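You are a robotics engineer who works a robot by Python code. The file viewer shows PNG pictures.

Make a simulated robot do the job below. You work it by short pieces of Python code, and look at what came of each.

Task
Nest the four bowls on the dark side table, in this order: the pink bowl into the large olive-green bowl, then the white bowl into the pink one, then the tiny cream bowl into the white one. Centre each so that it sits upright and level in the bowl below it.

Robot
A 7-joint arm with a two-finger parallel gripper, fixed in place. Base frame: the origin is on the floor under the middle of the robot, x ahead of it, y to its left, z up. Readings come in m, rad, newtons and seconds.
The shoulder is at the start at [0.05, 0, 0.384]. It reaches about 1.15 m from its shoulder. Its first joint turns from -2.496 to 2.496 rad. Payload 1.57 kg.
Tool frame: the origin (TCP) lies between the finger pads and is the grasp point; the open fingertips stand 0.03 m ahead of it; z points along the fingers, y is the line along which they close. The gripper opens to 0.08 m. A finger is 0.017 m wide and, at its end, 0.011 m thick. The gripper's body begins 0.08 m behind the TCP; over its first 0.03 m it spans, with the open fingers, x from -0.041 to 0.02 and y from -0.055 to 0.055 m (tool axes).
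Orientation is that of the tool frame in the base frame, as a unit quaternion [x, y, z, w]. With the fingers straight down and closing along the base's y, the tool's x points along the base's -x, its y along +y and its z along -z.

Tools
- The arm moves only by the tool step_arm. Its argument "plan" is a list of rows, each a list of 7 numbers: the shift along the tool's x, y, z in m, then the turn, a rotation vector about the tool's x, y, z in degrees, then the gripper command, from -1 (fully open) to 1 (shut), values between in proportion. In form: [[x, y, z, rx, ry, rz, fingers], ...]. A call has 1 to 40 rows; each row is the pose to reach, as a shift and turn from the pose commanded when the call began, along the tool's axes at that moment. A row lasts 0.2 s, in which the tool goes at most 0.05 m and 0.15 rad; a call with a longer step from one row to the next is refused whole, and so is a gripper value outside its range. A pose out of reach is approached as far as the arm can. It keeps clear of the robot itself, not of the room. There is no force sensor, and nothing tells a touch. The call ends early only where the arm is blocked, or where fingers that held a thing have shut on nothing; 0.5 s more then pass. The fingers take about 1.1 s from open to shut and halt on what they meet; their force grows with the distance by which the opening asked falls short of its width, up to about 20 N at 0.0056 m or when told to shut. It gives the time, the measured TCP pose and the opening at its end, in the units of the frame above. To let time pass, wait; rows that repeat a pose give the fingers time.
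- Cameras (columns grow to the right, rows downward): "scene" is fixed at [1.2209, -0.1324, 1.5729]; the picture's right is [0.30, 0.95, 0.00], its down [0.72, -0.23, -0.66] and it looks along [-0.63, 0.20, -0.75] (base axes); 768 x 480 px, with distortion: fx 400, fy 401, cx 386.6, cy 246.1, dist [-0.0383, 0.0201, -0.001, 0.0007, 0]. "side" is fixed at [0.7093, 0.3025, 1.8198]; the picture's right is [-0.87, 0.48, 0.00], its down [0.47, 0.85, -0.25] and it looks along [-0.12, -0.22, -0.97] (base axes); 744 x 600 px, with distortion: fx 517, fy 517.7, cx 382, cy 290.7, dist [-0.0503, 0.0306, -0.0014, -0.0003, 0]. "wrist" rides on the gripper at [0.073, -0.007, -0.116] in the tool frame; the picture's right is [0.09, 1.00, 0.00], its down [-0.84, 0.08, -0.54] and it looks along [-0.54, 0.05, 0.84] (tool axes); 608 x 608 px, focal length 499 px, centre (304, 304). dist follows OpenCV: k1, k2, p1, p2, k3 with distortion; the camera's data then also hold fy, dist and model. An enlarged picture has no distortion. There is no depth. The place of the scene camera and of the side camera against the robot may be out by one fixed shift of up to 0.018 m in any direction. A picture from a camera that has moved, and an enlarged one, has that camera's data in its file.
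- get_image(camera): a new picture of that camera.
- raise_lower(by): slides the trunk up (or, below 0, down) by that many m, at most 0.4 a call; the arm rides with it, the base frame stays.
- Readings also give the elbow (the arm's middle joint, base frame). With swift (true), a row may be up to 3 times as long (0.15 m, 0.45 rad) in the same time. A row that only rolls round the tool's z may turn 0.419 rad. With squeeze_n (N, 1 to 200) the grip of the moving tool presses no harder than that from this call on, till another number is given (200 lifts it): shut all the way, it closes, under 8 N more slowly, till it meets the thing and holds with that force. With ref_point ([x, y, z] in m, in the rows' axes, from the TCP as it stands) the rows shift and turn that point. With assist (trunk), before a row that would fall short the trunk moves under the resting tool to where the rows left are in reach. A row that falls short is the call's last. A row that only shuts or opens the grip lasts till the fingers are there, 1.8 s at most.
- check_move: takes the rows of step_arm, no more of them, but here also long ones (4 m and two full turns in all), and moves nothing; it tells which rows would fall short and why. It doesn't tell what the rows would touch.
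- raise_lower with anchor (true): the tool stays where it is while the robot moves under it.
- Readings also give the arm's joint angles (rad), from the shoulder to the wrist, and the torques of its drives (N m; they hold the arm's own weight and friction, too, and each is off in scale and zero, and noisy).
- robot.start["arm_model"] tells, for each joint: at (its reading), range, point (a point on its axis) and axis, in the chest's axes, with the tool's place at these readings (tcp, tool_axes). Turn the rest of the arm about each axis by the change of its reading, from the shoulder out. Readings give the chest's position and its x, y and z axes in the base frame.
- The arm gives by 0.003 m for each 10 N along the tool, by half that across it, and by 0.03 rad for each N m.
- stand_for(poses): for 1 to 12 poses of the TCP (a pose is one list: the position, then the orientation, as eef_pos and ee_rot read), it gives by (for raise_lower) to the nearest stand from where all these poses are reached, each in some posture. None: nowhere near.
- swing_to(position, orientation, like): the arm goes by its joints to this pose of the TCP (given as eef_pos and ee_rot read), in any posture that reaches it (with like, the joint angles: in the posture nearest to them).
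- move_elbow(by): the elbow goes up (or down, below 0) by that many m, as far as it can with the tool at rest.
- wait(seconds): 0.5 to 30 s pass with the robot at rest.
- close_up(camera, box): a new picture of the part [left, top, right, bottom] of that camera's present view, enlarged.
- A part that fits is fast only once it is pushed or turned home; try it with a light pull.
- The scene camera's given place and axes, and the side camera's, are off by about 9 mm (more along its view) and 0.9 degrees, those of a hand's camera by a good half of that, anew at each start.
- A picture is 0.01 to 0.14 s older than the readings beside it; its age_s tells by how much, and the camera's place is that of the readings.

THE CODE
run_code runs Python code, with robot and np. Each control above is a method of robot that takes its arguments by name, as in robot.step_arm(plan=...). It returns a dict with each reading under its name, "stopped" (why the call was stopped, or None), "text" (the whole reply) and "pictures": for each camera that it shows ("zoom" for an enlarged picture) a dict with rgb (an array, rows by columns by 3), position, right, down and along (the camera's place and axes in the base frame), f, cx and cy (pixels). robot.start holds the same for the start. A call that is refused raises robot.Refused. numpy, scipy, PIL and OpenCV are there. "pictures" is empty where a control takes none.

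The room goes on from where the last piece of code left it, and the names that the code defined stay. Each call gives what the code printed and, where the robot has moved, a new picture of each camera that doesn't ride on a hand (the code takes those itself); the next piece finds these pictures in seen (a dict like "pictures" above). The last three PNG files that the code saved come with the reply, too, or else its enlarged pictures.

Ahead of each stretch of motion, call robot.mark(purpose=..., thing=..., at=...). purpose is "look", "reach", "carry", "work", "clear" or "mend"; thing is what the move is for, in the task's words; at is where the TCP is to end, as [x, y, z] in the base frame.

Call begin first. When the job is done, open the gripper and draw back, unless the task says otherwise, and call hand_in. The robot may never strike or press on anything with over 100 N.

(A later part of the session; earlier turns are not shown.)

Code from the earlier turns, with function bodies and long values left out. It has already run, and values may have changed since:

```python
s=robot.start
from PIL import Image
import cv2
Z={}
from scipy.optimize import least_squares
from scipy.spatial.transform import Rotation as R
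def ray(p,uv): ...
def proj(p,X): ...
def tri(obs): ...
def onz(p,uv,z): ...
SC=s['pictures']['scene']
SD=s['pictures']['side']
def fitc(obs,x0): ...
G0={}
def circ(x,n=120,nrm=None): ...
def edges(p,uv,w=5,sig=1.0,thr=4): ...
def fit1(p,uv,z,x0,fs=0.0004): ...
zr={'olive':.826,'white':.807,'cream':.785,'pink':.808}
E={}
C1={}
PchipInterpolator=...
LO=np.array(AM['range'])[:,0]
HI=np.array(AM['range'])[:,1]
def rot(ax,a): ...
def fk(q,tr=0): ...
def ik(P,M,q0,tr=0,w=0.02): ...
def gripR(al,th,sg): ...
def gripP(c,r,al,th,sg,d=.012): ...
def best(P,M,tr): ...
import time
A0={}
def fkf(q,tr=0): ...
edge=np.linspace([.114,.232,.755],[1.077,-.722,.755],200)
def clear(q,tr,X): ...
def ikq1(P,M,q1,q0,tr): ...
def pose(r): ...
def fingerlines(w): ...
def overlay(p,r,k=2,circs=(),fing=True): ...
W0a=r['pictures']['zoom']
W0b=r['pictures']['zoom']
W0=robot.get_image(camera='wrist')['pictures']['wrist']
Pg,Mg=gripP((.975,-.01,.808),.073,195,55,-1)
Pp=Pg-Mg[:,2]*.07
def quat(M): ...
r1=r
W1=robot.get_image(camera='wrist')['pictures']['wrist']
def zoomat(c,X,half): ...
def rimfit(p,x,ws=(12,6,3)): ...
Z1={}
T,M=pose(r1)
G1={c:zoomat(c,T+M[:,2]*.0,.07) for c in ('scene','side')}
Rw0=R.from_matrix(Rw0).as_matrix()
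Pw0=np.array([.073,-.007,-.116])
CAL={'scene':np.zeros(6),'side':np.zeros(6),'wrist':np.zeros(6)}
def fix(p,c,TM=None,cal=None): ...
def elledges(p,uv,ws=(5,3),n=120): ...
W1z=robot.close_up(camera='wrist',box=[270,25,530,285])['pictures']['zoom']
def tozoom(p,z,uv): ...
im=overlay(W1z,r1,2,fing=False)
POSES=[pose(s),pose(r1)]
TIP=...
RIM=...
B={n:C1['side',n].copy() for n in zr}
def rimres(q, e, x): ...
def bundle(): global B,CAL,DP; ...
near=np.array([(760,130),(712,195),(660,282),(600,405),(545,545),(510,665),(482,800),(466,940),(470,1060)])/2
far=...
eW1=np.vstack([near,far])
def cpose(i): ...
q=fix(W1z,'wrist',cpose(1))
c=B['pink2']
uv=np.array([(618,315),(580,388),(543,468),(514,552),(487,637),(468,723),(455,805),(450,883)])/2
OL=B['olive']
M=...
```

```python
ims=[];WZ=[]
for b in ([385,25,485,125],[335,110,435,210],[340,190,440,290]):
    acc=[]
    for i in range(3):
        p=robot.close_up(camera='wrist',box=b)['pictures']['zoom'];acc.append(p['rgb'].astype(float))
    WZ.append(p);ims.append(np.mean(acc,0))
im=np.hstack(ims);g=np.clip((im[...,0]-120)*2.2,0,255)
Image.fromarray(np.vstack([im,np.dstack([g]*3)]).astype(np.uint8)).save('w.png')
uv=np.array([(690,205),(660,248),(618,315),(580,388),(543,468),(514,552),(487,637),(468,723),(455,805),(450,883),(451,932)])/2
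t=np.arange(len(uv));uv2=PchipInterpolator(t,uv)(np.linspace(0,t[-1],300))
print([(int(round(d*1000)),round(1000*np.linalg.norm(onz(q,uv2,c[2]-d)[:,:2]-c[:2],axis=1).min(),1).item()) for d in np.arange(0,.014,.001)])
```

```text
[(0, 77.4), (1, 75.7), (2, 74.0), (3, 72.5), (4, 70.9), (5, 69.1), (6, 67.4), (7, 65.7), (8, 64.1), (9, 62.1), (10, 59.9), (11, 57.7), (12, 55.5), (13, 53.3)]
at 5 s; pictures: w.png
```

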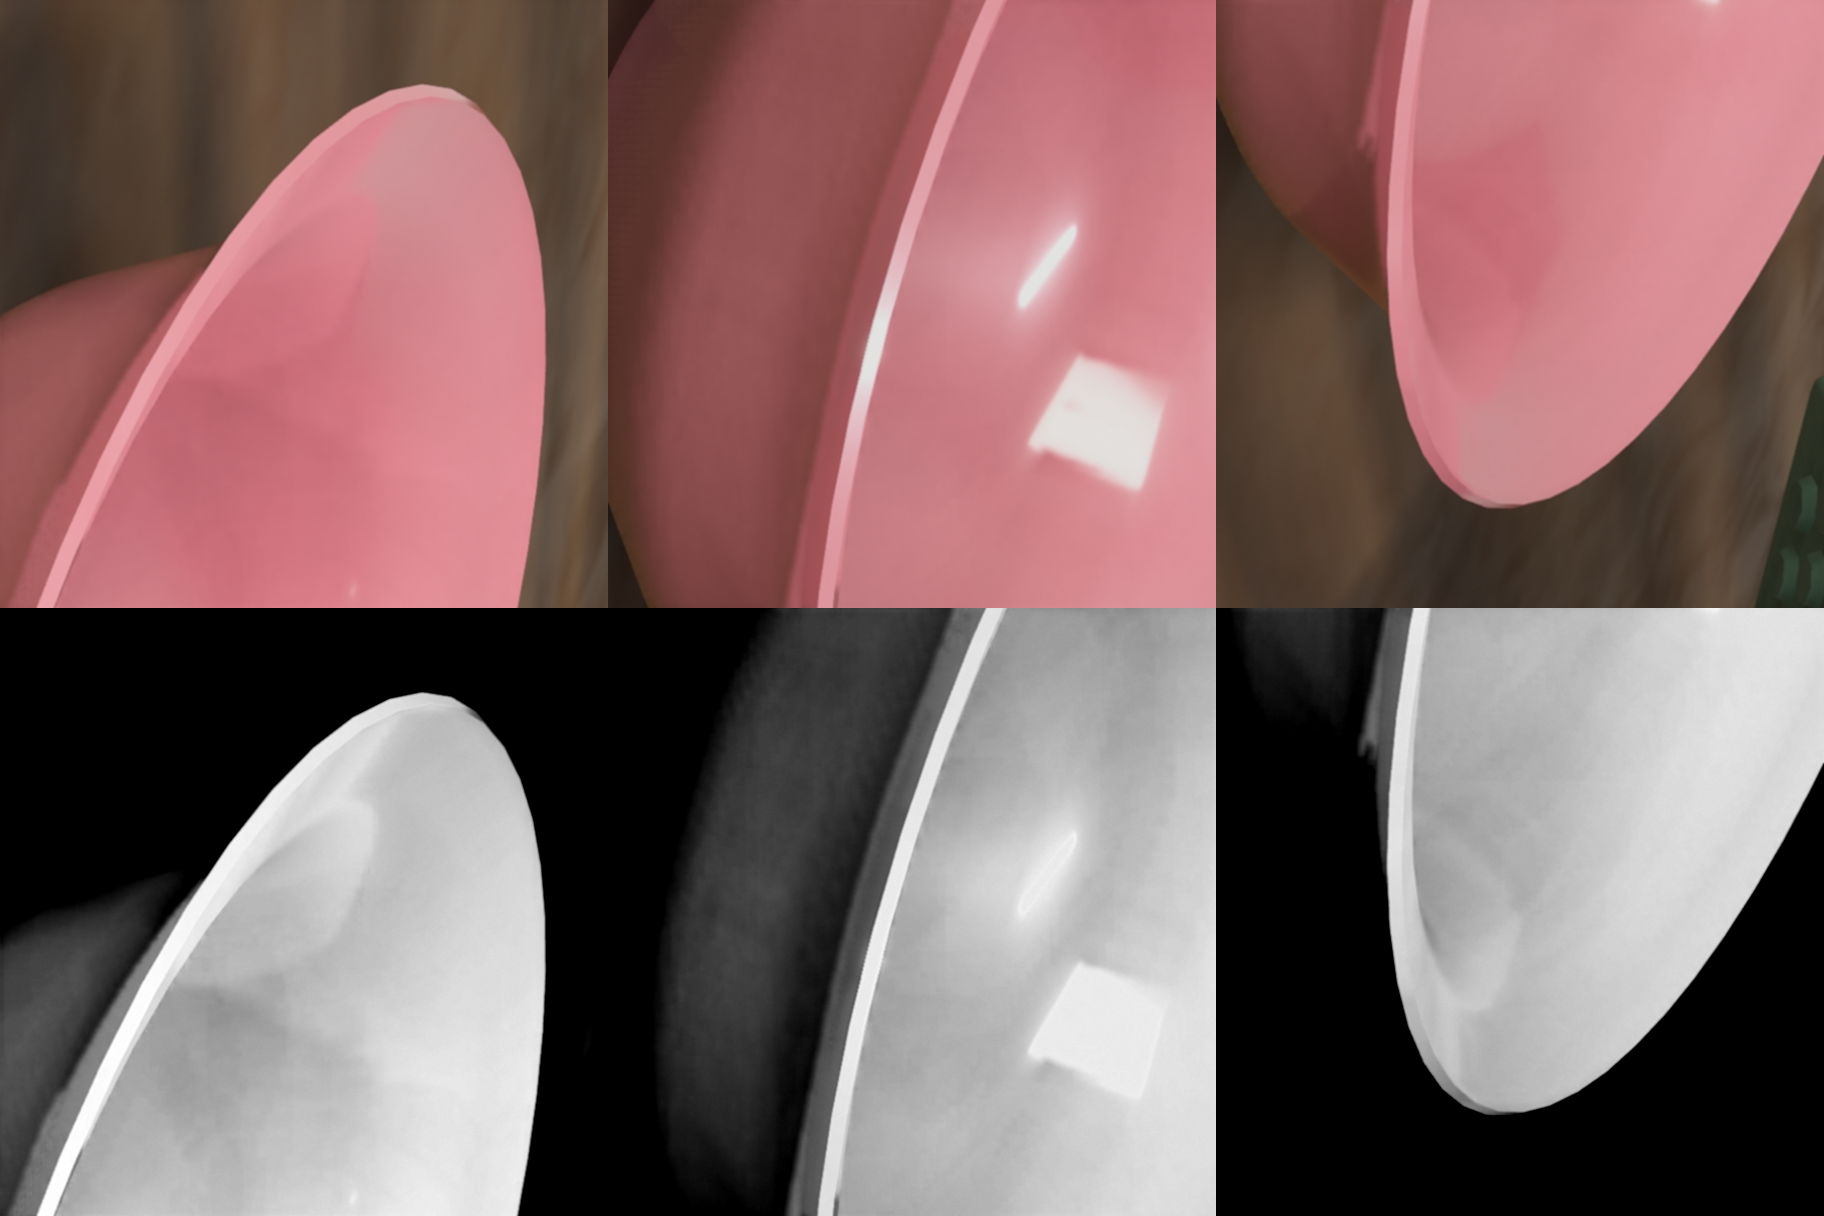

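```python
from scipy.spatial.transform import Slerp
from scipy.interpolate import CubicSpline
def clear(q,tr,X):
    d=9;X=X-[.002,.002,-.002]
    for i,(P,M,L,ax) in enumerate(fkf(q,tr)[:14]):
        h=(np.array([.058,.045,L/2]) if i in(4,) else np.array([.058,.058,L/2]) if i in (3,5) else np.array([.043,.057,L/2]))-[.008,.008,0]
        v=abs((X-P-M[:,2]*L/2)@M)-h
        d=min(d,(np.linalg.norm(np.maximum(v,0),axis=1)+np.minimum(v.max(1),0)).min()-.008)
    return d
def gw(w): return float(np.clip(1-2*w/.08,-1,1))
CMD=[Pp.copy(),Mg.copy()]
def rows(poses):
    T,M=CMD
    return [[*((P-T)@M).tolist(),*np.degrees(R.from_matrix(M.T@N).as_rotvec()).tolist(),float(g)] for P,N,g in poses]
def path(Ps,Ms,g,v=.04,w=.12,nmin=2):
    # smooth curve through way poses from the commanded pose, eased at both ends
    Ps=np.array([CMD[0]]+list(Ps));Rs=R.from_matrix(np.array([CMD[1]]+list(Ms)))
    d=np.maximum(np.linalg.norm(np.diff(Ps,axis=0),axis=1)/v,(Rs[:-1].inv()*Rs[1:]).magnitude()/w)+1e-6
    u=np.r_[0,np.cumsum(d)];sp=PchipInterpolator(u,Ps);sl=Slerp(u,Rs)
    uu=np.linspace(0,u[-1],400);pp=sp(uu);rr=sl(uu)
    ds=np.r_[0,np.cumsum(np.maximum(np.linalg.norm(np.diff(pp,axis=0),axis=1)/v,(rr[:-1].inv()*rr[1:]).magnitude()/w))]
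    n=max(nmin,int(np.ceil(ds[-1]+1.7)));k=np.arange(n)
    vel=np.minimum(1,np.minimum((k+1)/2.2,(n-k)/3.));ss=np.cumsum(vel)/vel.sum()*ds[-1]
    ui=np.minimum(np.interp(ss,ds,uu),u[-1])
    return [(sp(a),sl(a).as_matrix(),g(a/u[-1]) if callable(g) else g) for a in ui]
def go(poses,**k):
    global last
    r=robot.step_arm(plan=rows(poses),**k);last=r;print(r['text'])
    if r['stopped'] is None: CMD[0],CMD[1]=np.array(poses[-1][0]),poses[-1][1]
    T,M=pose(r);print('err mm',((T-poses[-1][0])*1000).round(1),'deg',np.degrees(R.from_matrix(M@poses[-1][1].T).as_rotvec()).round(2))
    return r
def simq(poses,q,tr,obs=None):
    q=np.array(q)
    for P,M,g in poses:
        q,e=ik(P-[.003,.002,-.004],M,q,tr,w=.02);print(np.round(P,3),round(e,3),q.round(2),round(clear(q,tr,circ(OL)),3),round(clear(q,tr,edge),3))
print(fk(r1['joint angles'],.104)[2][9],r1['elbow'])
Pg,Mg2=gripP(B['pink2'],.0746,196,70,-1,d=.012);Pq=Pg-Mg2[:,2]*.035
pl=path([Pq],[Mg2],gw(.03),v=.03)
simq(pl+[(Pg,Mg2,0)],r1['joint angles'],.104)
print(robot.check_move(plan=rows(pl+[(Pg,Mg2,0)]))['text'])
```

```text
[ 0.38961249 -0.070959    0.99909799] [0.3899, -0.0718, 0.9977]
[ 0.845 -0.047  0.855] 0.0 [0.12 0.21 0.05 0.2  0.44 0.28 0.95] 0.058 0.076
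[ 0.865 -0.046  0.847] 0.0 [0.09 0.22 0.07 0.2  0.47 0.26 0.89] 0.049 0.068
[ 0.887 -0.044  0.839] 0.0 [0.05 0.24 0.1  0.19 0.52 0.23 0.81] 0.038 0.057
[ 0.91  -0.043  0.83 ] 0.0 [-0.01  0.26  0.13  0.18  0.57  0.21  0.73] 0.024 0.044
[ 0.925 -0.042  0.825] 0.0 [-0.05  0.27  0.16  0.17  0.62  0.21  0.66] 0.014 0.034
[ 0.932 -0.041  0.822] 0.0 [-0.07  0.28  0.17  0.16  0.64  0.2   0.63] 0.009 0.028
[ 0.964 -0.032  0.81 ] 0.0 [-0.05  0.33  0.14  0.11  0.62  0.23  0.74] -0.002 0.001
every row is in reach
at 5 s; pictures: scene, side
```

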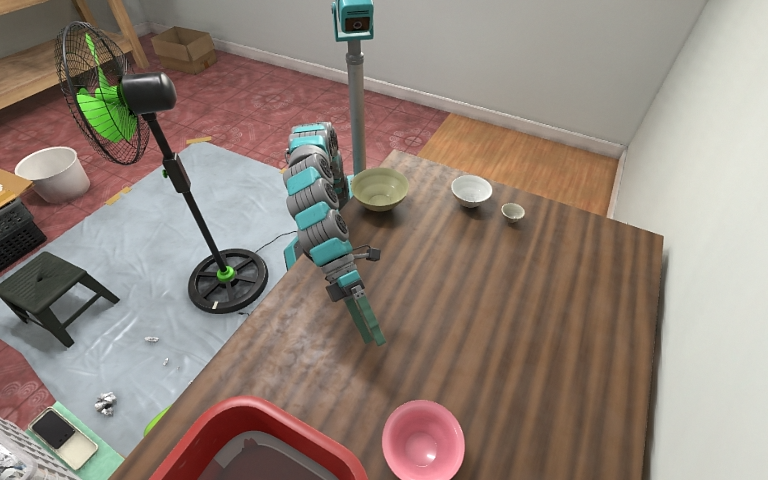

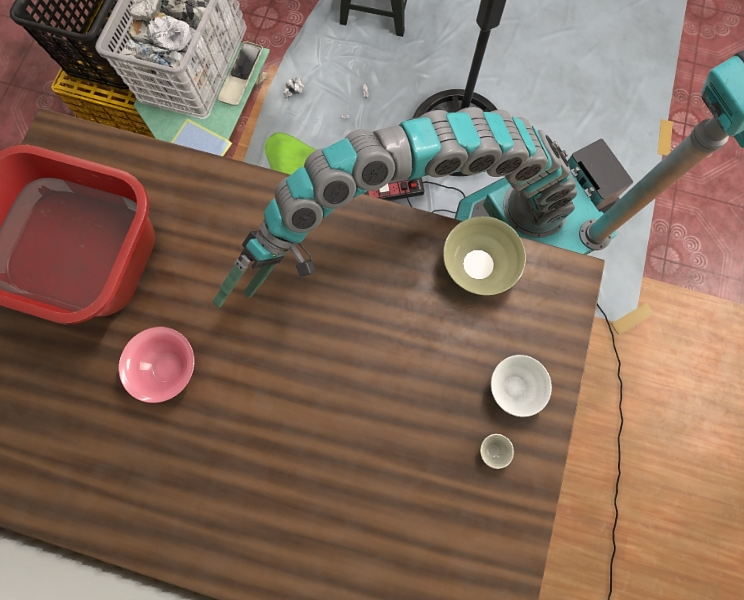

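```python
qc=np.array(r1['joint angles']);P,M,_=fk(qc,.104)
qs=np.array([0.525, 0.119, 0.072, 0.194, -0.147, 0.668, -0.639]);mid=(LO+HI)/2
for nm,(P,M) in {'now':(P,M),'mid':(Pq-[.003,.002,-.004],Mg2),'grasp':(Pg-[.003,.002,-.004],Mg2)}.items():
    print(nm)
    for q1 in (-.2,-.1,0,.05,.1,.136,.2,.3,.4,.5,.6):
        q_,e=ikq1(P,M,q1,qc,.104)
        print(q_.round(3),round(e,3),'elbow',fk(q_,.104)[2][9].round(4),'cost',round((((q_-mid)/(HI-LO))**2).sum(),4),round(((q_-qs)**2).sum(),3),round(((q_-mid)**2).sum(),3),'clr',round(clear(q_,.104,circ(OL)),3),round(clear(q_,.104,edge),3))
```

```text
now
[-0.2    0.198  0.239  0.175  0.049  0.299  1.023] 0.0 elbow [ 0.3896 -0.0765  0.9875] cost 0.1214 3.498 1.243 clr 0.058 0.069
[-0.1    0.2    0.182  0.188  0.155  0.292  1.008] 0.0 elbow [ 0.3893 -0.076   0.9924] cost 0.1032 3.356 1.177 clr 0.059 0.073
[0.    0.201 0.123 0.197 0.267 0.288 0.989] 0.0 elbow [ 0.3893 -0.0744  0.9962] cost 0.0909 3.253 1.156 clr 0.06 0.078
[0.05  0.202 0.093 0.2   0.325 0.286 0.979] 0.0 elbow [ 0.3894 -0.0733  0.9976] cost 0.0873 3.22 1.166 clr 0.061 0.079
[0.1   0.202 0.062 0.203 0.384 0.286 0.969] 0.0 elbow [ 0.3895 -0.072   0.9986] cost 0.0853 3.201 1.191 clr 0.063 0.08
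[0.136 0.202 0.04  0.204 0.426 0.286 0.962] 0.0 elbow [ 0.3896 -0.071   0.9991] cost 0.085 3.197 1.218 clr 0.064 0.081
[0.2   0.202 0.    0.205 0.501 0.287 0.95 ] 0.0 elbow [ 0.3899 -0.0691  0.9995] cost 0.0867 3.209 1.285 clr 0.066 0.084
[ 0.3    0.201 -0.062  0.203  0.615  0.29   0.937] 0.0 elbow [ 0.3903 -0.0662  0.9989] cost 0.0952 3.281 1.442 clr 0.07 0.09
[ 0.4    0.2   -0.123  0.198  0.723  0.295  0.93 ] 0.0 elbow [ 0.3908 -0.0637  0.9967] cost 0.1104 3.417 1.657 clr 0.074 0.098
[ 0.5    0.198 -0.182  0.19   0.822  0.302  0.932] 0.0 elbow [ 0.3912 -0.0622  0.9931] cost 0.1317 3.612 1.926 clr 0.079 0.104
[ 0.6    0.197 -0.238  0.177  0.91   0.309  0.944] 0.0 elbow [ 0.3916 -0.0619  0.9882] cost 0.1583 3.862 2.239 clr 0.083 0.11
mid
[-0.2    0.285  0.253  0.143  0.518  0.216  0.657] 0.0 elbow [ 0.4617 -0.0723  0.9094] cost 0.1147 2.914 0.881 clr -0.003 0.021
[-0.1    0.283  0.191  0.16   0.607  0.205  0.637] 0.0 elbow [ 0.4613 -0.0757  0.9158] cost 0.0943 2.844 0.892 clr 0.005 0.026
[0.    0.281 0.127 0.172 0.705 0.198 0.618] 0.0 elbow [ 0.4612 -0.0776  0.9203] cost 0.082 2.833 0.963 clr 0.015 0.033
[0.05  0.281 0.094 0.176 0.754 0.196 0.611] 0.0 elbow [ 0.4612 -0.0781  0.9219] cost 0.0788 2.85 1.02 clr 0.02 0.037
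[0.1   0.281 0.06  0.179 0.803 0.194 0.605] 0.0 elbow [ 0.4612 -0.0785  0.923 ] cost 0.0776 2.882 1.091 clr 0.024 0.041
[0.136 0.28  0.036 0.18  0.838 0.194 0.602] 0.0 elbow [ 0.4612 -0.0786  0.9235] cost 0.078 2.915 1.15 clr 0.028 0.044
[ 0.2    0.28  -0.007  0.181  0.896  0.193  0.602] 0.0 elbow [ 0.4612 -0.0788  0.9238] cost 0.081 2.991 1.27 clr 0.035 0.048
[ 0.3    0.281 -0.075  0.178  0.977  0.194  0.612] 0.0 elbow [ 0.4611 -0.0792  0.9226] cost 0.0917 3.151 1.49 clr 0.041 0.055
[ 0.4    0.282 -0.141  0.17   1.04   0.196  0.639] 0.0 elbow [ 0.4608 -0.0802  0.9193] cost 0.1092 3.354 1.737 clr 0.048 0.06
[ 0.5    0.284 -0.204  0.156  1.081  0.199  0.686] 0.0 elbow [ 0.4605 -0.0826  0.9141] cost 0.1328 3.589 2.0 clr 0.055 0.064
[ 0.6    0.288 -0.265  0.136  1.093  0.202  0.755] 0.0 elbow [ 0.4601 -0.0869  0.9068] cost 0.1622 3.85 2.268 clr 0.062 0.07
grasp
[-0.2    0.341  0.234  0.078  0.536  0.249  0.747] 0.0 elbow [ 0.4955 -0.0578  0.8749] cost 0.1501 3.178 1.063 clr -0.017 -0.012
[-0.1    0.333  0.172  0.1    0.593  0.232  0.738] 0.0 elbow [ 0.4938 -0.064   0.8834] cost 0.1226 3.088 1.043 clr -0.006 -0.003
[0.    0.328 0.109 0.114 0.657 0.22  0.735] 0.0 elbow [ 0.4929 -0.0686  0.8887] cost 0.1067 3.063 1.083 clr 0.004 0.006
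[0.05  0.327 0.076 0.119 0.69  0.216 0.737] 0.0 elbow [ 0.4926 -0.0705  0.8904] cost 0.1024 3.073 1.123 clr 0.009 0.01
[0.1   0.327 0.044 0.121 0.722 0.213 0.742] 0.0 elbow [ 0.4923 -0.0723  0.8914] cost 0.1004 3.098 1.176 clr 0.015 0.014
[0.136 0.326 0.02  0.122 0.743 0.211 0.747] 0.0 elbow [ 0.4922 -0.0735  0.8917] cost 0.1004 3.124 1.221 clr 0.018 0.017
[ 0.2    0.327 -0.022  0.122  0.778  0.209  0.76 ] 0.0 elbow [ 0.492  -0.0756  0.8916] cost 0.1032 3.188 1.316 clr 0.025 0.021
[ 0.3    0.329 -0.087  0.116  0.819  0.208  0.796] 0.0 elbow [ 0.4917 -0.0793  0.8892] cost 0.1146 3.33 1.495 clr 0.035 0.026
[ 0.4    0.333 -0.151  0.102  0.837  0.209  0.852] 0.0 elbow [ 0.4917 -0.084   0.884 ] cost 0.1347 3.522 1.707 clr 0.044 0.033
[ 0.5    0.342 -0.212  0.08   0.821  0.214  0.936] 0.0 elbow [ 0.4921 -0.0905  0.8753] cost 0.1649 3.766 1.952 clr 0.053 0.034
[ 0.6    0.36  -0.272  0.042  0.751  0.227  1.058] 0.0 elbow [ 0.4938 -0.1002  0.8607] cost 0.2112 4.085 2.246 clr 0.063 0.024
at 5 s; pictures: none, as the robot has not moved
```

```python
robot.mark(purpose='reach',thing='pink bowl',at=Pg.round(3).tolist())
r2=go(pl)
q_=r2['joint angles'];print(clear(q_,.104,circ(OL)),clear(q_,.104,edge))
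W2=robot.get_image(camera='wrist')['pictures']['wrist']
Image.fromarray(overlay(fix(W2,'wrist',pose(r2)),r2,2,[circ(B['pink2'])])).save('w.png')
T,M=pose(r2)
G2={c:zoomat(c,T+M[:,2]*.03,.06) for c in ('scene','side')}
for c in G2: Image.fromarray(overlay(fix(G2[c],c),r2,2,[circ(B['pink2'],200)])).save(c+'_g.png')
```

```text
time_s: 6.7
eef_pos: [0.9316, -0.0406, 0.8223]
ee_rot: [0.494, 0.655, 0.457, 0.343]
width: 0.0292
joint angles: [-0.073, 0.281, 0.176, 0.166, 0.641, 0.202, 0.623]
joint torques: [0.4, -19.84, -3.03, -5.54, 0.83, -0.46, 0.17]
elbow: [0.4587, -0.079, 0.9152]
joints allow a turn about the tool's z of: [2.269, -4.189]
trunk travel left (down, up): [-0.208, 0.002]
chest position: [0.0017, 0.0024, 0.5755]
chest axes: [[1.0, 0.0001, -0.0051], [-0.0001, 1.0, -0.0039], [0.0051, 0.0039, 1.0]]
err mm [-0.4  0.6  0.5] deg [0.04 0.31 0.04]
0.008782424005852735 0.028655136379902933
at 7 s; pictures: scene, side, w.png, scene_g.png, side_g.png
```

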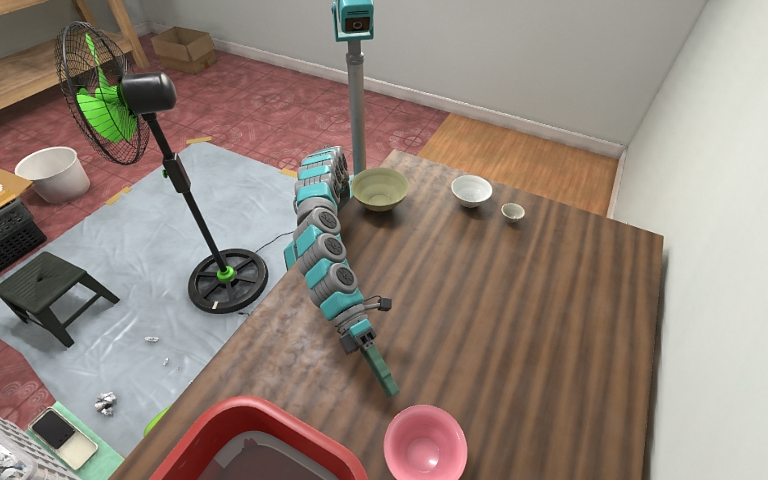

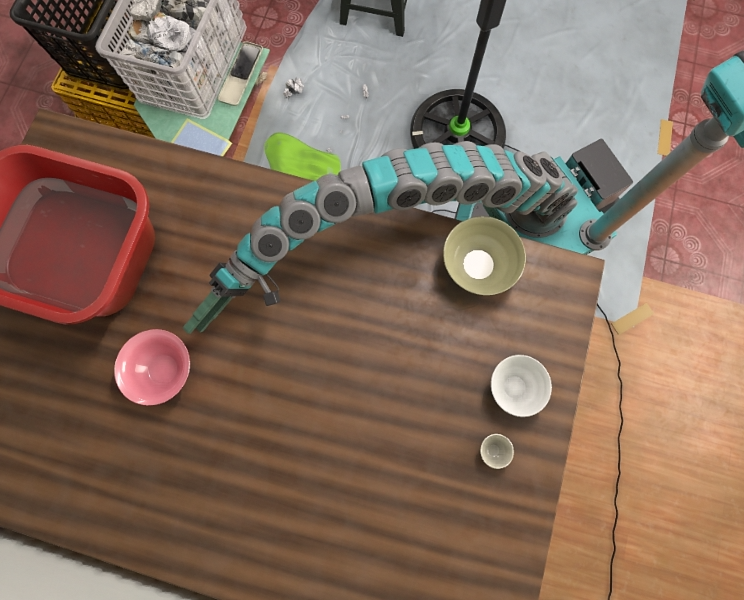

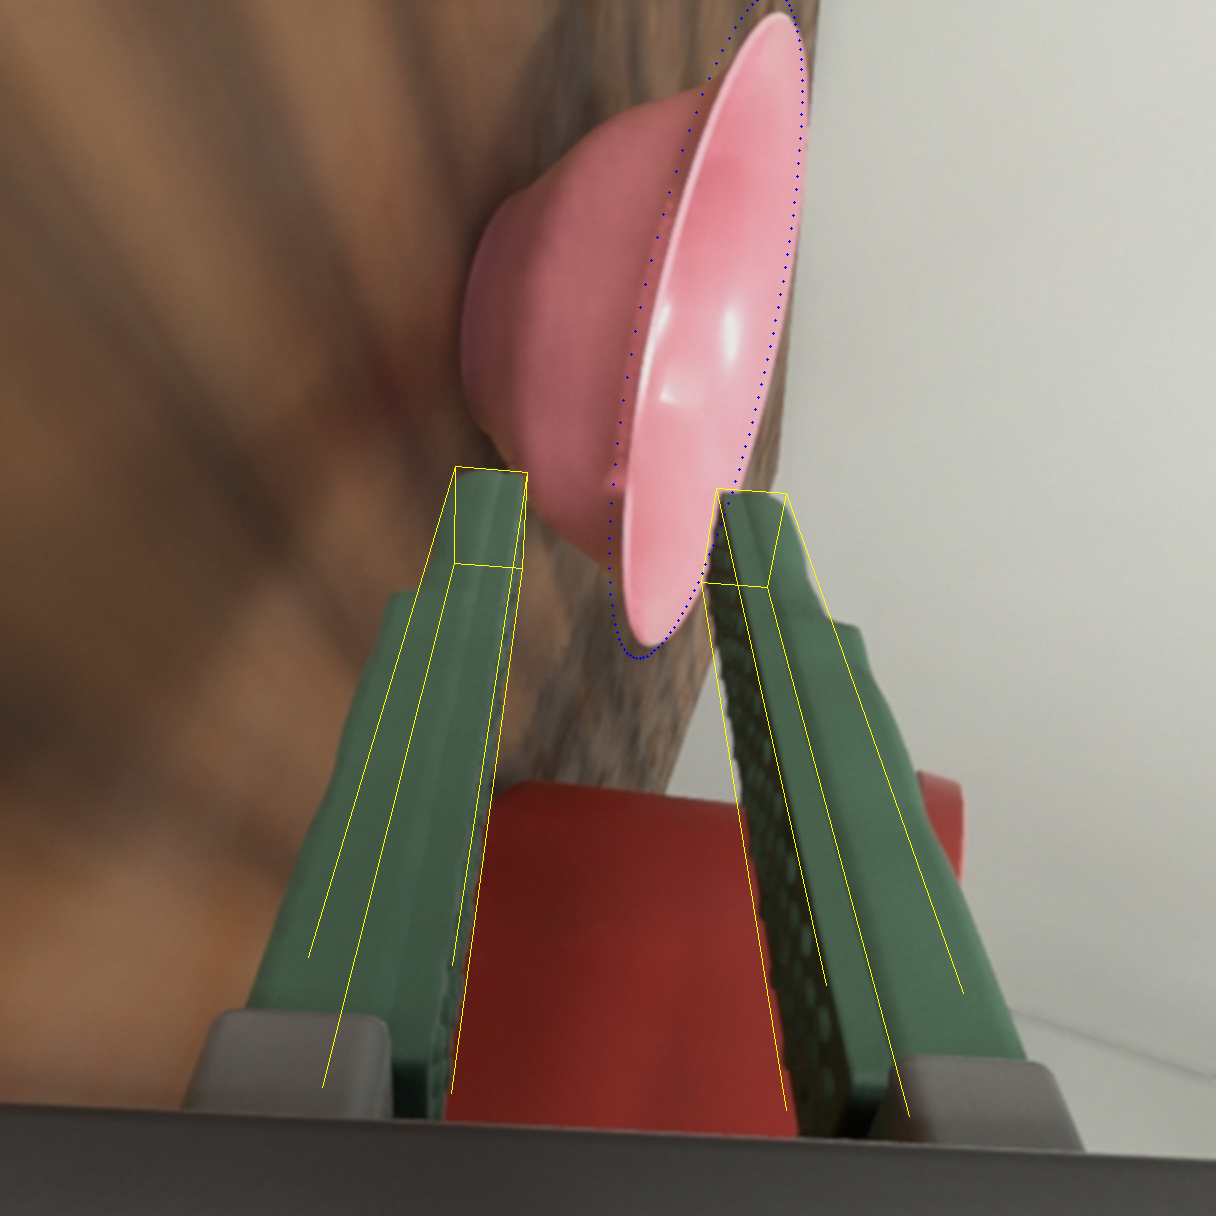

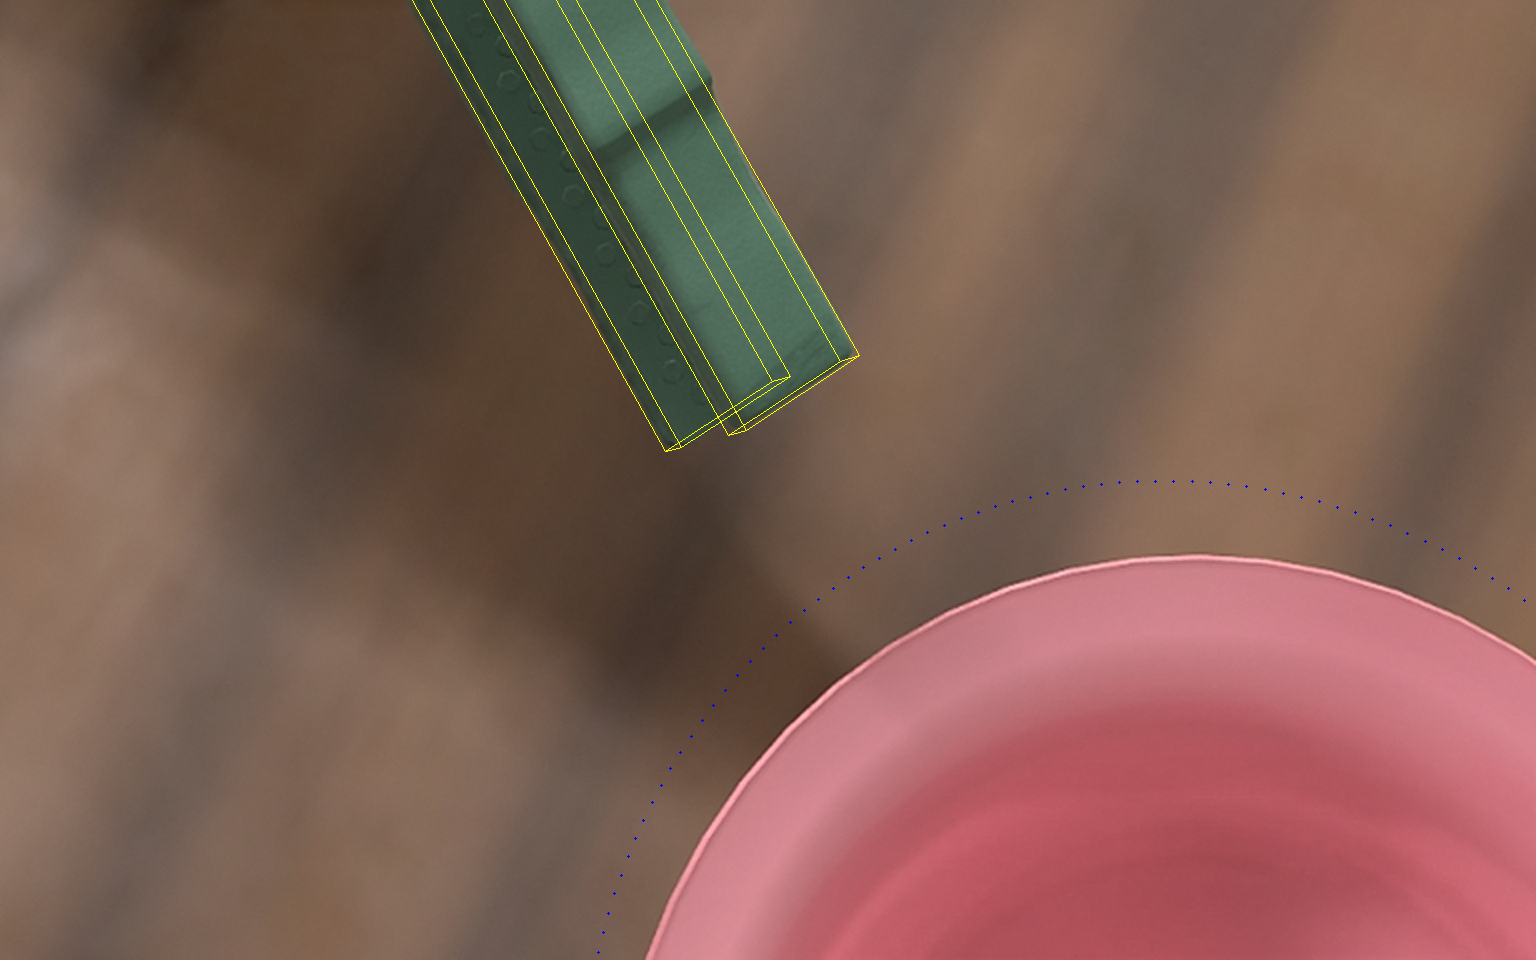

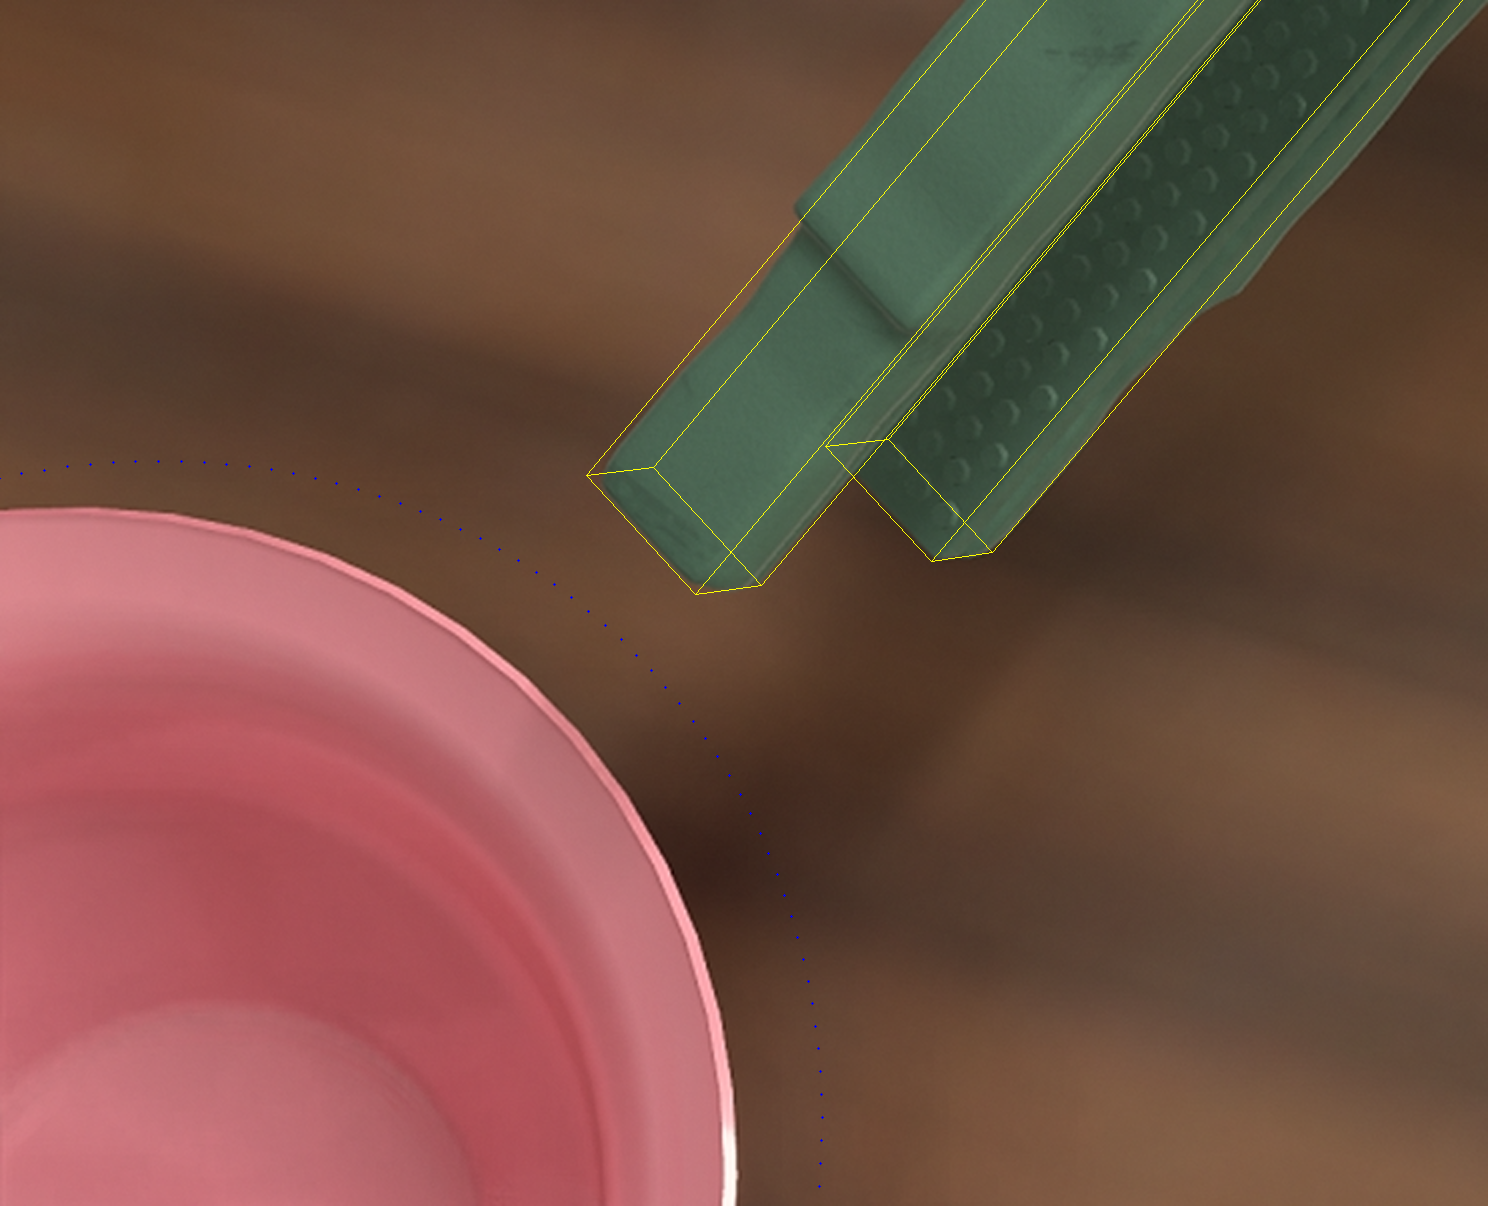

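```python
for i in range(3):
    for c in ('scene','side'):
        p=zoomat(c,[1.052,-.008,.808],.09);x,e=rimfit(fix(p,c),B['pink2']+[.009,0,0,0]);print(c,x.round(4),len(e));Z1[c]=(p,e)
    time.sleep(1)
print(robot.get_image(camera='side')['text'])
PK=x.copy()
def lastq(poses,q,tr):
    q=np.array(q);m=[9,9]
    for P,M,g in poses:
        q,e=ik(P-[.003,.002,-.004],M,q,tr,w=.02);m=np.minimum(m,[clear(q,tr,circ(OL)),clear(q,tr,edge)])
    return q.round(2),round(e,3),m.round(3)
qc=np.array(r2['joint angles']);P,M,_=fk(qc,.104)
for q1 in (-.073,.18):
  q_,e=ikq1(P,M,q1,qc,.104)
  for th in (70,75,80):
    for al in (188,192,196,200):
        Pg,Mg3=gripP(PK,.0746,al,th,-1,d=.011)
        print(q1,th,al,lastq(path([Pg],[Mg3],0,v=.02),q_,.104))
```

```text
scene [ 1.0615 -0.0065  0.8036  0.0747] 90
side [ 1.0612 -0.0065  0.8036  0.0747] 120
scene [ 1.0615 -0.0065  0.8036  0.0747] 90
side [ 1.0612 -0.0065  0.8036  0.0747] 120
scene [ 1.0615 -0.0065  0.8036  0.0747] 90
side [ 1.0612 -0.0065  0.8036  0.0747] 120
taken
-0.073 70 188 (array([-0.  ,  0.32,  0.06,  0.14,  0.43,  0.16,  1.03]), np.float64(0.0), array([-0.009,  0.01 ]))
-0.073 70 192 (array([-0.03,  0.33,  0.1 ,  0.11,  0.54,  0.2 ,  0.88]), np.float64(0.0), array([-0.006,  0.002]))
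-0.073 70 196 (array([-0.05,  0.35,  0.14,  0.08,  0.6 ,  0.24,  0.79]), np.float64(0.0), array([-0.002, -0.008]))
-0.073 70 200 (array([-0.04,  0.38,  0.15,  0.03,  0.66,  0.29,  0.76]), np.float64(0.0), array([ 0.002, -0.02 ]))
-0.073 75 188 (array([-0.1 ,  0.3 ,  0.13,  0.17,  0.65,  0.11,  0.73]), np.float64(0.0), array([-0.008,  0.012]))
-0.073 75 192 (array([-0.14,  0.32,  0.18,  0.14,  0.71,  0.15,  0.61]), np.float64(0.0), array([-0.012,  0.003]))
-0.073 75 196 (array([-0.15,  0.33,  0.21,  0.11,  0.75,  0.2 ,  0.55]), np.float64(0.0), array([-0.009, -0.007]))
-0.073 75 200 (array([-0.14,  0.36,  0.22,  0.07,  0.79,  0.25,  0.54]), np.float64(0.0), array([-0.004, -0.017]))
-0.073 80 188 (array([-0.35,  0.3 ,  0.31,  0.16,  0.8 ,  0.1 ,  0.38]), np.float64(0.0), array([-0.015,  0.005]))
-0.073 80 192 (array([-0.34,  0.32,  0.32,  0.14,  0.83,  0.14,  0.34]), np.float64(0.0), array([-0.023, -0.002]))
-0.073 80 196 (array([-0.31,  0.33,  0.32,  0.11,  0.87,  0.19,  0.33]), np.float64(0.0), array([-0.022, -0.012]))
-0.073 80 200 (array([-0.27,  0.36,  0.31,  0.08,  0.91,  0.24,  0.36]), np.float64(0.0), array([-0.014, -0.024]))
0.18 70 188 (array([ 0.19,  0.32, -0.07,  0.14,  0.54,  0.16,  1.08]), np.float64(0.0), array([0.008, 0.021]))
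0.18 70 192 (array([ 0.19,  0.33, -0.04,  0.12,  0.66,  0.19,  0.92]), np.float64(0.0), array([0.017, 0.017]))
0.18 70 196 (array([ 0.2 ,  0.34, -0.02,  0.1 ,  0.72,  0.22,  0.82]), np.float64(0.0), array([0.024, 0.01 ]))
0.18 70 200 (array([ 0.2 ,  0.37, -0.  ,  0.06,  0.76,  0.27,  0.78]), np.float64(0.0), array([0.03 , 0.002]))
0.18 75 188 (array([ 0.15,  0.3 , -0.04,  0.18,  0.86,  0.1 ,  0.72]), np.float64(0.0), array([0.007, 0.027]))
0.18 75 192 (array([ 0.13,  0.31, -0.  ,  0.17,  0.94,  0.14,  0.58]), np.float64(0.0), array([0.011, 0.023]))
0.18 75 196 (array([0.14, 0.33, 0.02, 0.14, 0.97, 0.18, 0.52]), np.float64(0.0), array([0.019, 0.017]))
0.18 75 200 (array([0.15, 0.35, 0.04, 0.11, 0.97, 0.22, 0.51]), np.float64(0.0), array([0.027, 0.008]))
0.18 80 188 (array([-0.17,  0.3 ,  0.19,  0.19,  1.11,  0.08,  0.19]), np.float64(0.0), array([-0.006,  0.012]))
0.18 80 192 (array([-0.12,  0.31,  0.18,  0.18,  1.13,  0.12,  0.18]), np.float64(0.0), array([-0.006,  0.01 ]))
0.18 80 196 (array([-0.06,  0.32,  0.16,  0.16,  1.14,  0.16,  0.19]), np.float64(0.0), array([0.002, 0.008]))
0.18 80 200 (array([-0.  ,  0.34,  0.14,  0.14,  1.13,  0.2 ,  0.23]), np.float64(0.0), array([0.013, 0.003]))
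at 7 s; pictures: 066_zoom.png, 067_zoom.png, 068_zoom.png
```

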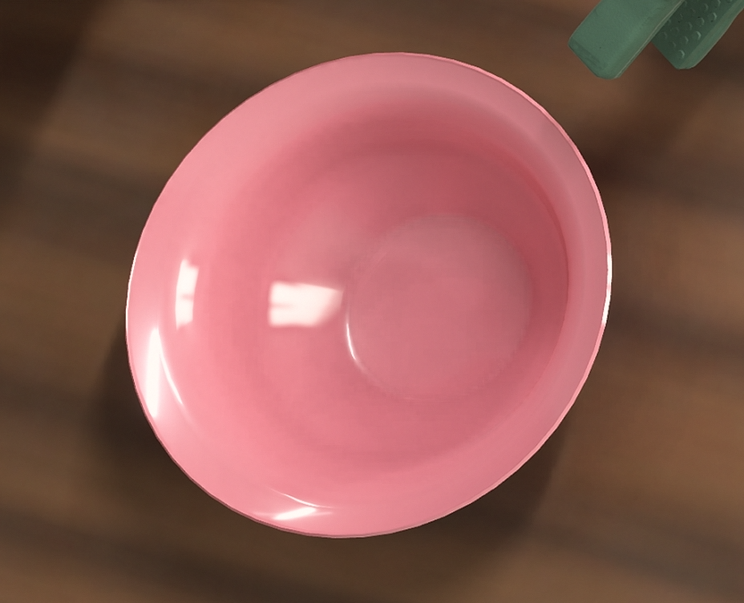

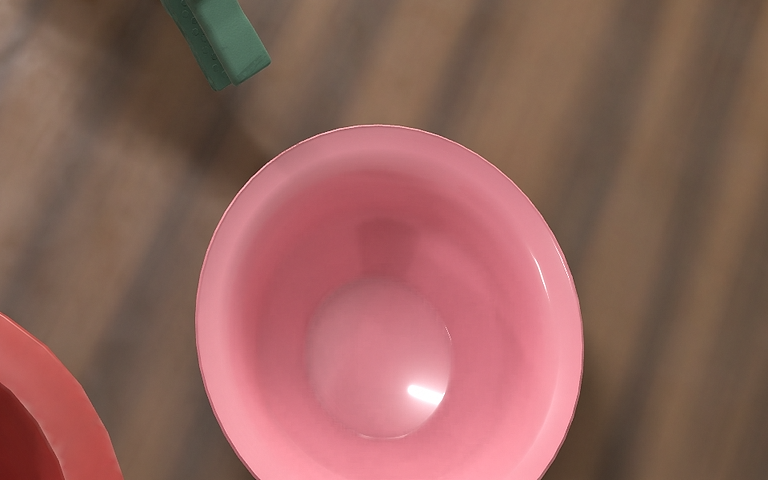

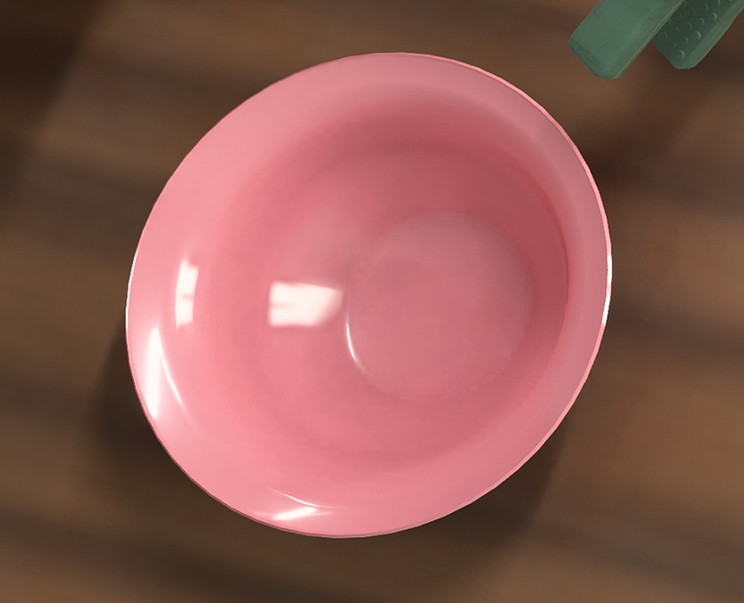

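```python
Pg,Mg3=gripP(PK,.0746,193,71,-1,d=.011)
robot.mark(purpose='reach',thing='pink bowl',at=Pg.round(3).tolist())
try:
    r3=robot.move_elbow(by=0.02);print(r3['text'])
    q_=r3['joint angles'];print(clear(q_,.104,circ(OL)),clear(q_,.104,edge))
except robot.Refused as ex: print(ex)
for c in ('scene','side'):
    p=zoomat(c,[1.052,-.008,.808],.09);x,e=rimfit(fix(p,c),PK);print(c,x.round(4),len(e))
p=zoomat('scene',[.33,.03,.79],.12);Image.fromarray(p['rgb']).save('w.png')
```

```text
time_s: 7.9
eef_pos: [0.9314, -0.0404, 0.8221]
ee_rot: [0.494, 0.655, 0.457, 0.343]
width: 0.0292
joint angles: [0.028, 0.279, 0.11, 0.178, 0.74, 0.195, 0.609]
joint torques: [0.98, -21.59, -0.98, -3.35, 0.75, -0.98, 0.1]
elbow: [0.461, -0.0786, 0.919]
trunk travel left (down, up): [-0.208, 0.002]
chest position: [0.0035, 0.0024, 0.5745]
chest axes: [[1.0, -0.0001, -0.0051], [0.0001, 1.0, -0.0039], [0.0051, 0.0039, 1.0]]
0.018265734803577398 0.036183991759945654
scene [ 1.0615 -0.0065  0.8036  0.0747] 90
side [ 1.0612 -0.0065  0.8036  0.0747] 120
at 8 s; pictures: scene, side, w.png
```

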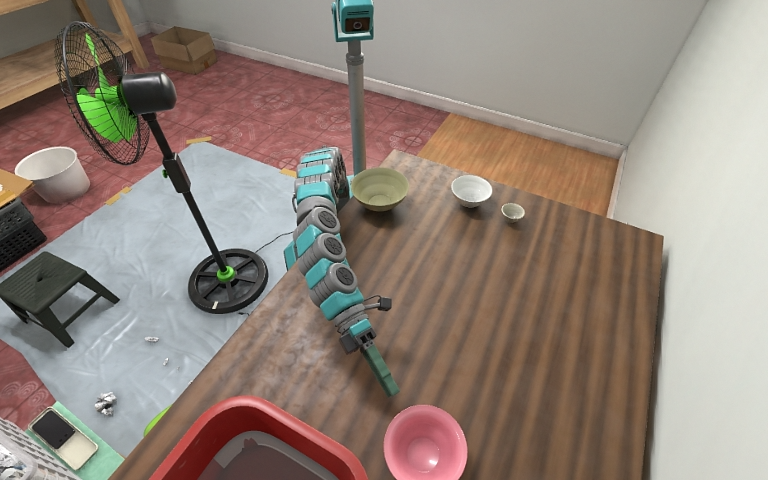

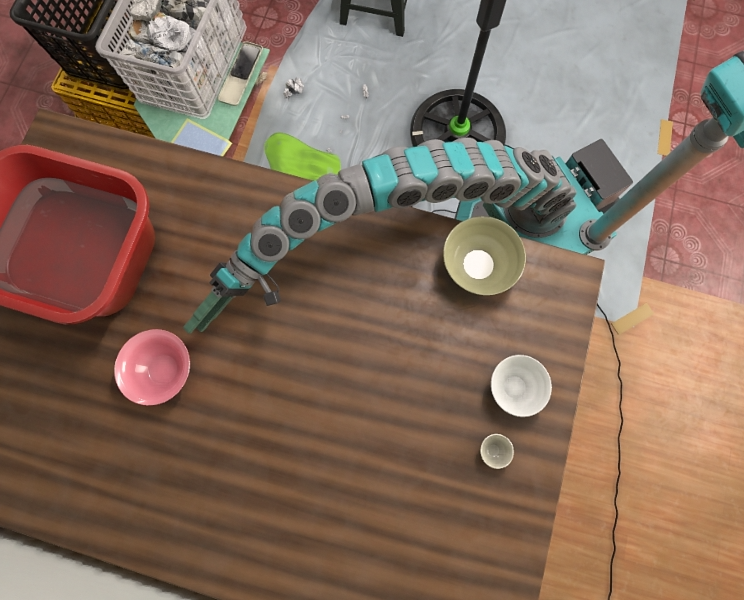

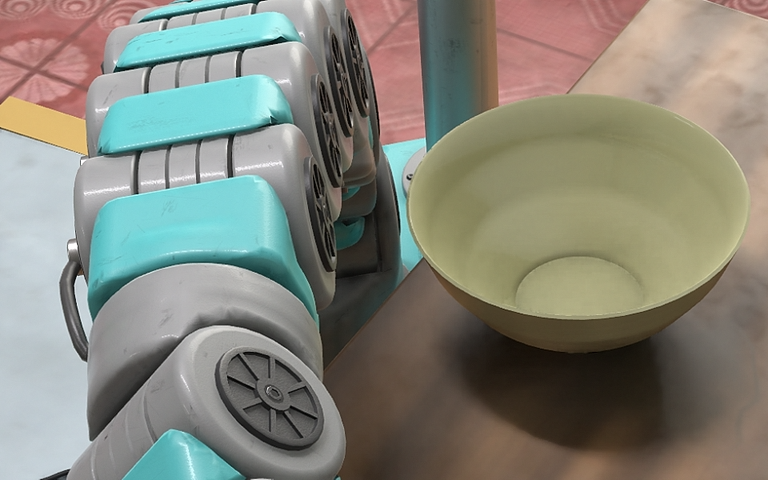

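```python
def linkpts(q,r,hw=.054,rad=.04):
    A=np.array(r['chest axes']).T;c0=np.array(r['chest position']);out=[]
    fr=fkf(q,0)
    for i in range(1,10):
        P,M,L,_=fr[i];ax=fr[i-1][3];a=M[:,ax];u=M[:,2];v=np.cross(a,u);t=np.linspace(0,2*np.pi,40)[:,None]
        for sg in (1,-1):
            X=np.vstack([P+sg*(hw-.006)*a+rad*(np.cos(t)*u+np.sin(t)*v),P+sg*hw*a])
            out.append((X-[.05,0,.384])@R.from_rotvec([-.0007,.0012,0]).as_matrix().T+[.05,0,.488])
    return out
for c in ('scene','side'):
    p=fix(zoomat(c,[.33,.0,.80],.13),c);A0[c]=p
    Image.fromarray(overlay(p,r3,2,linkpts(r3['joint angles'],r3)+[np.linspace(edge[0],edge[-1],400),circ(OL)],False)).save(c+'_g.png')
```

```text
at 8 s; pictures: scene_g.png, side_g.png
```

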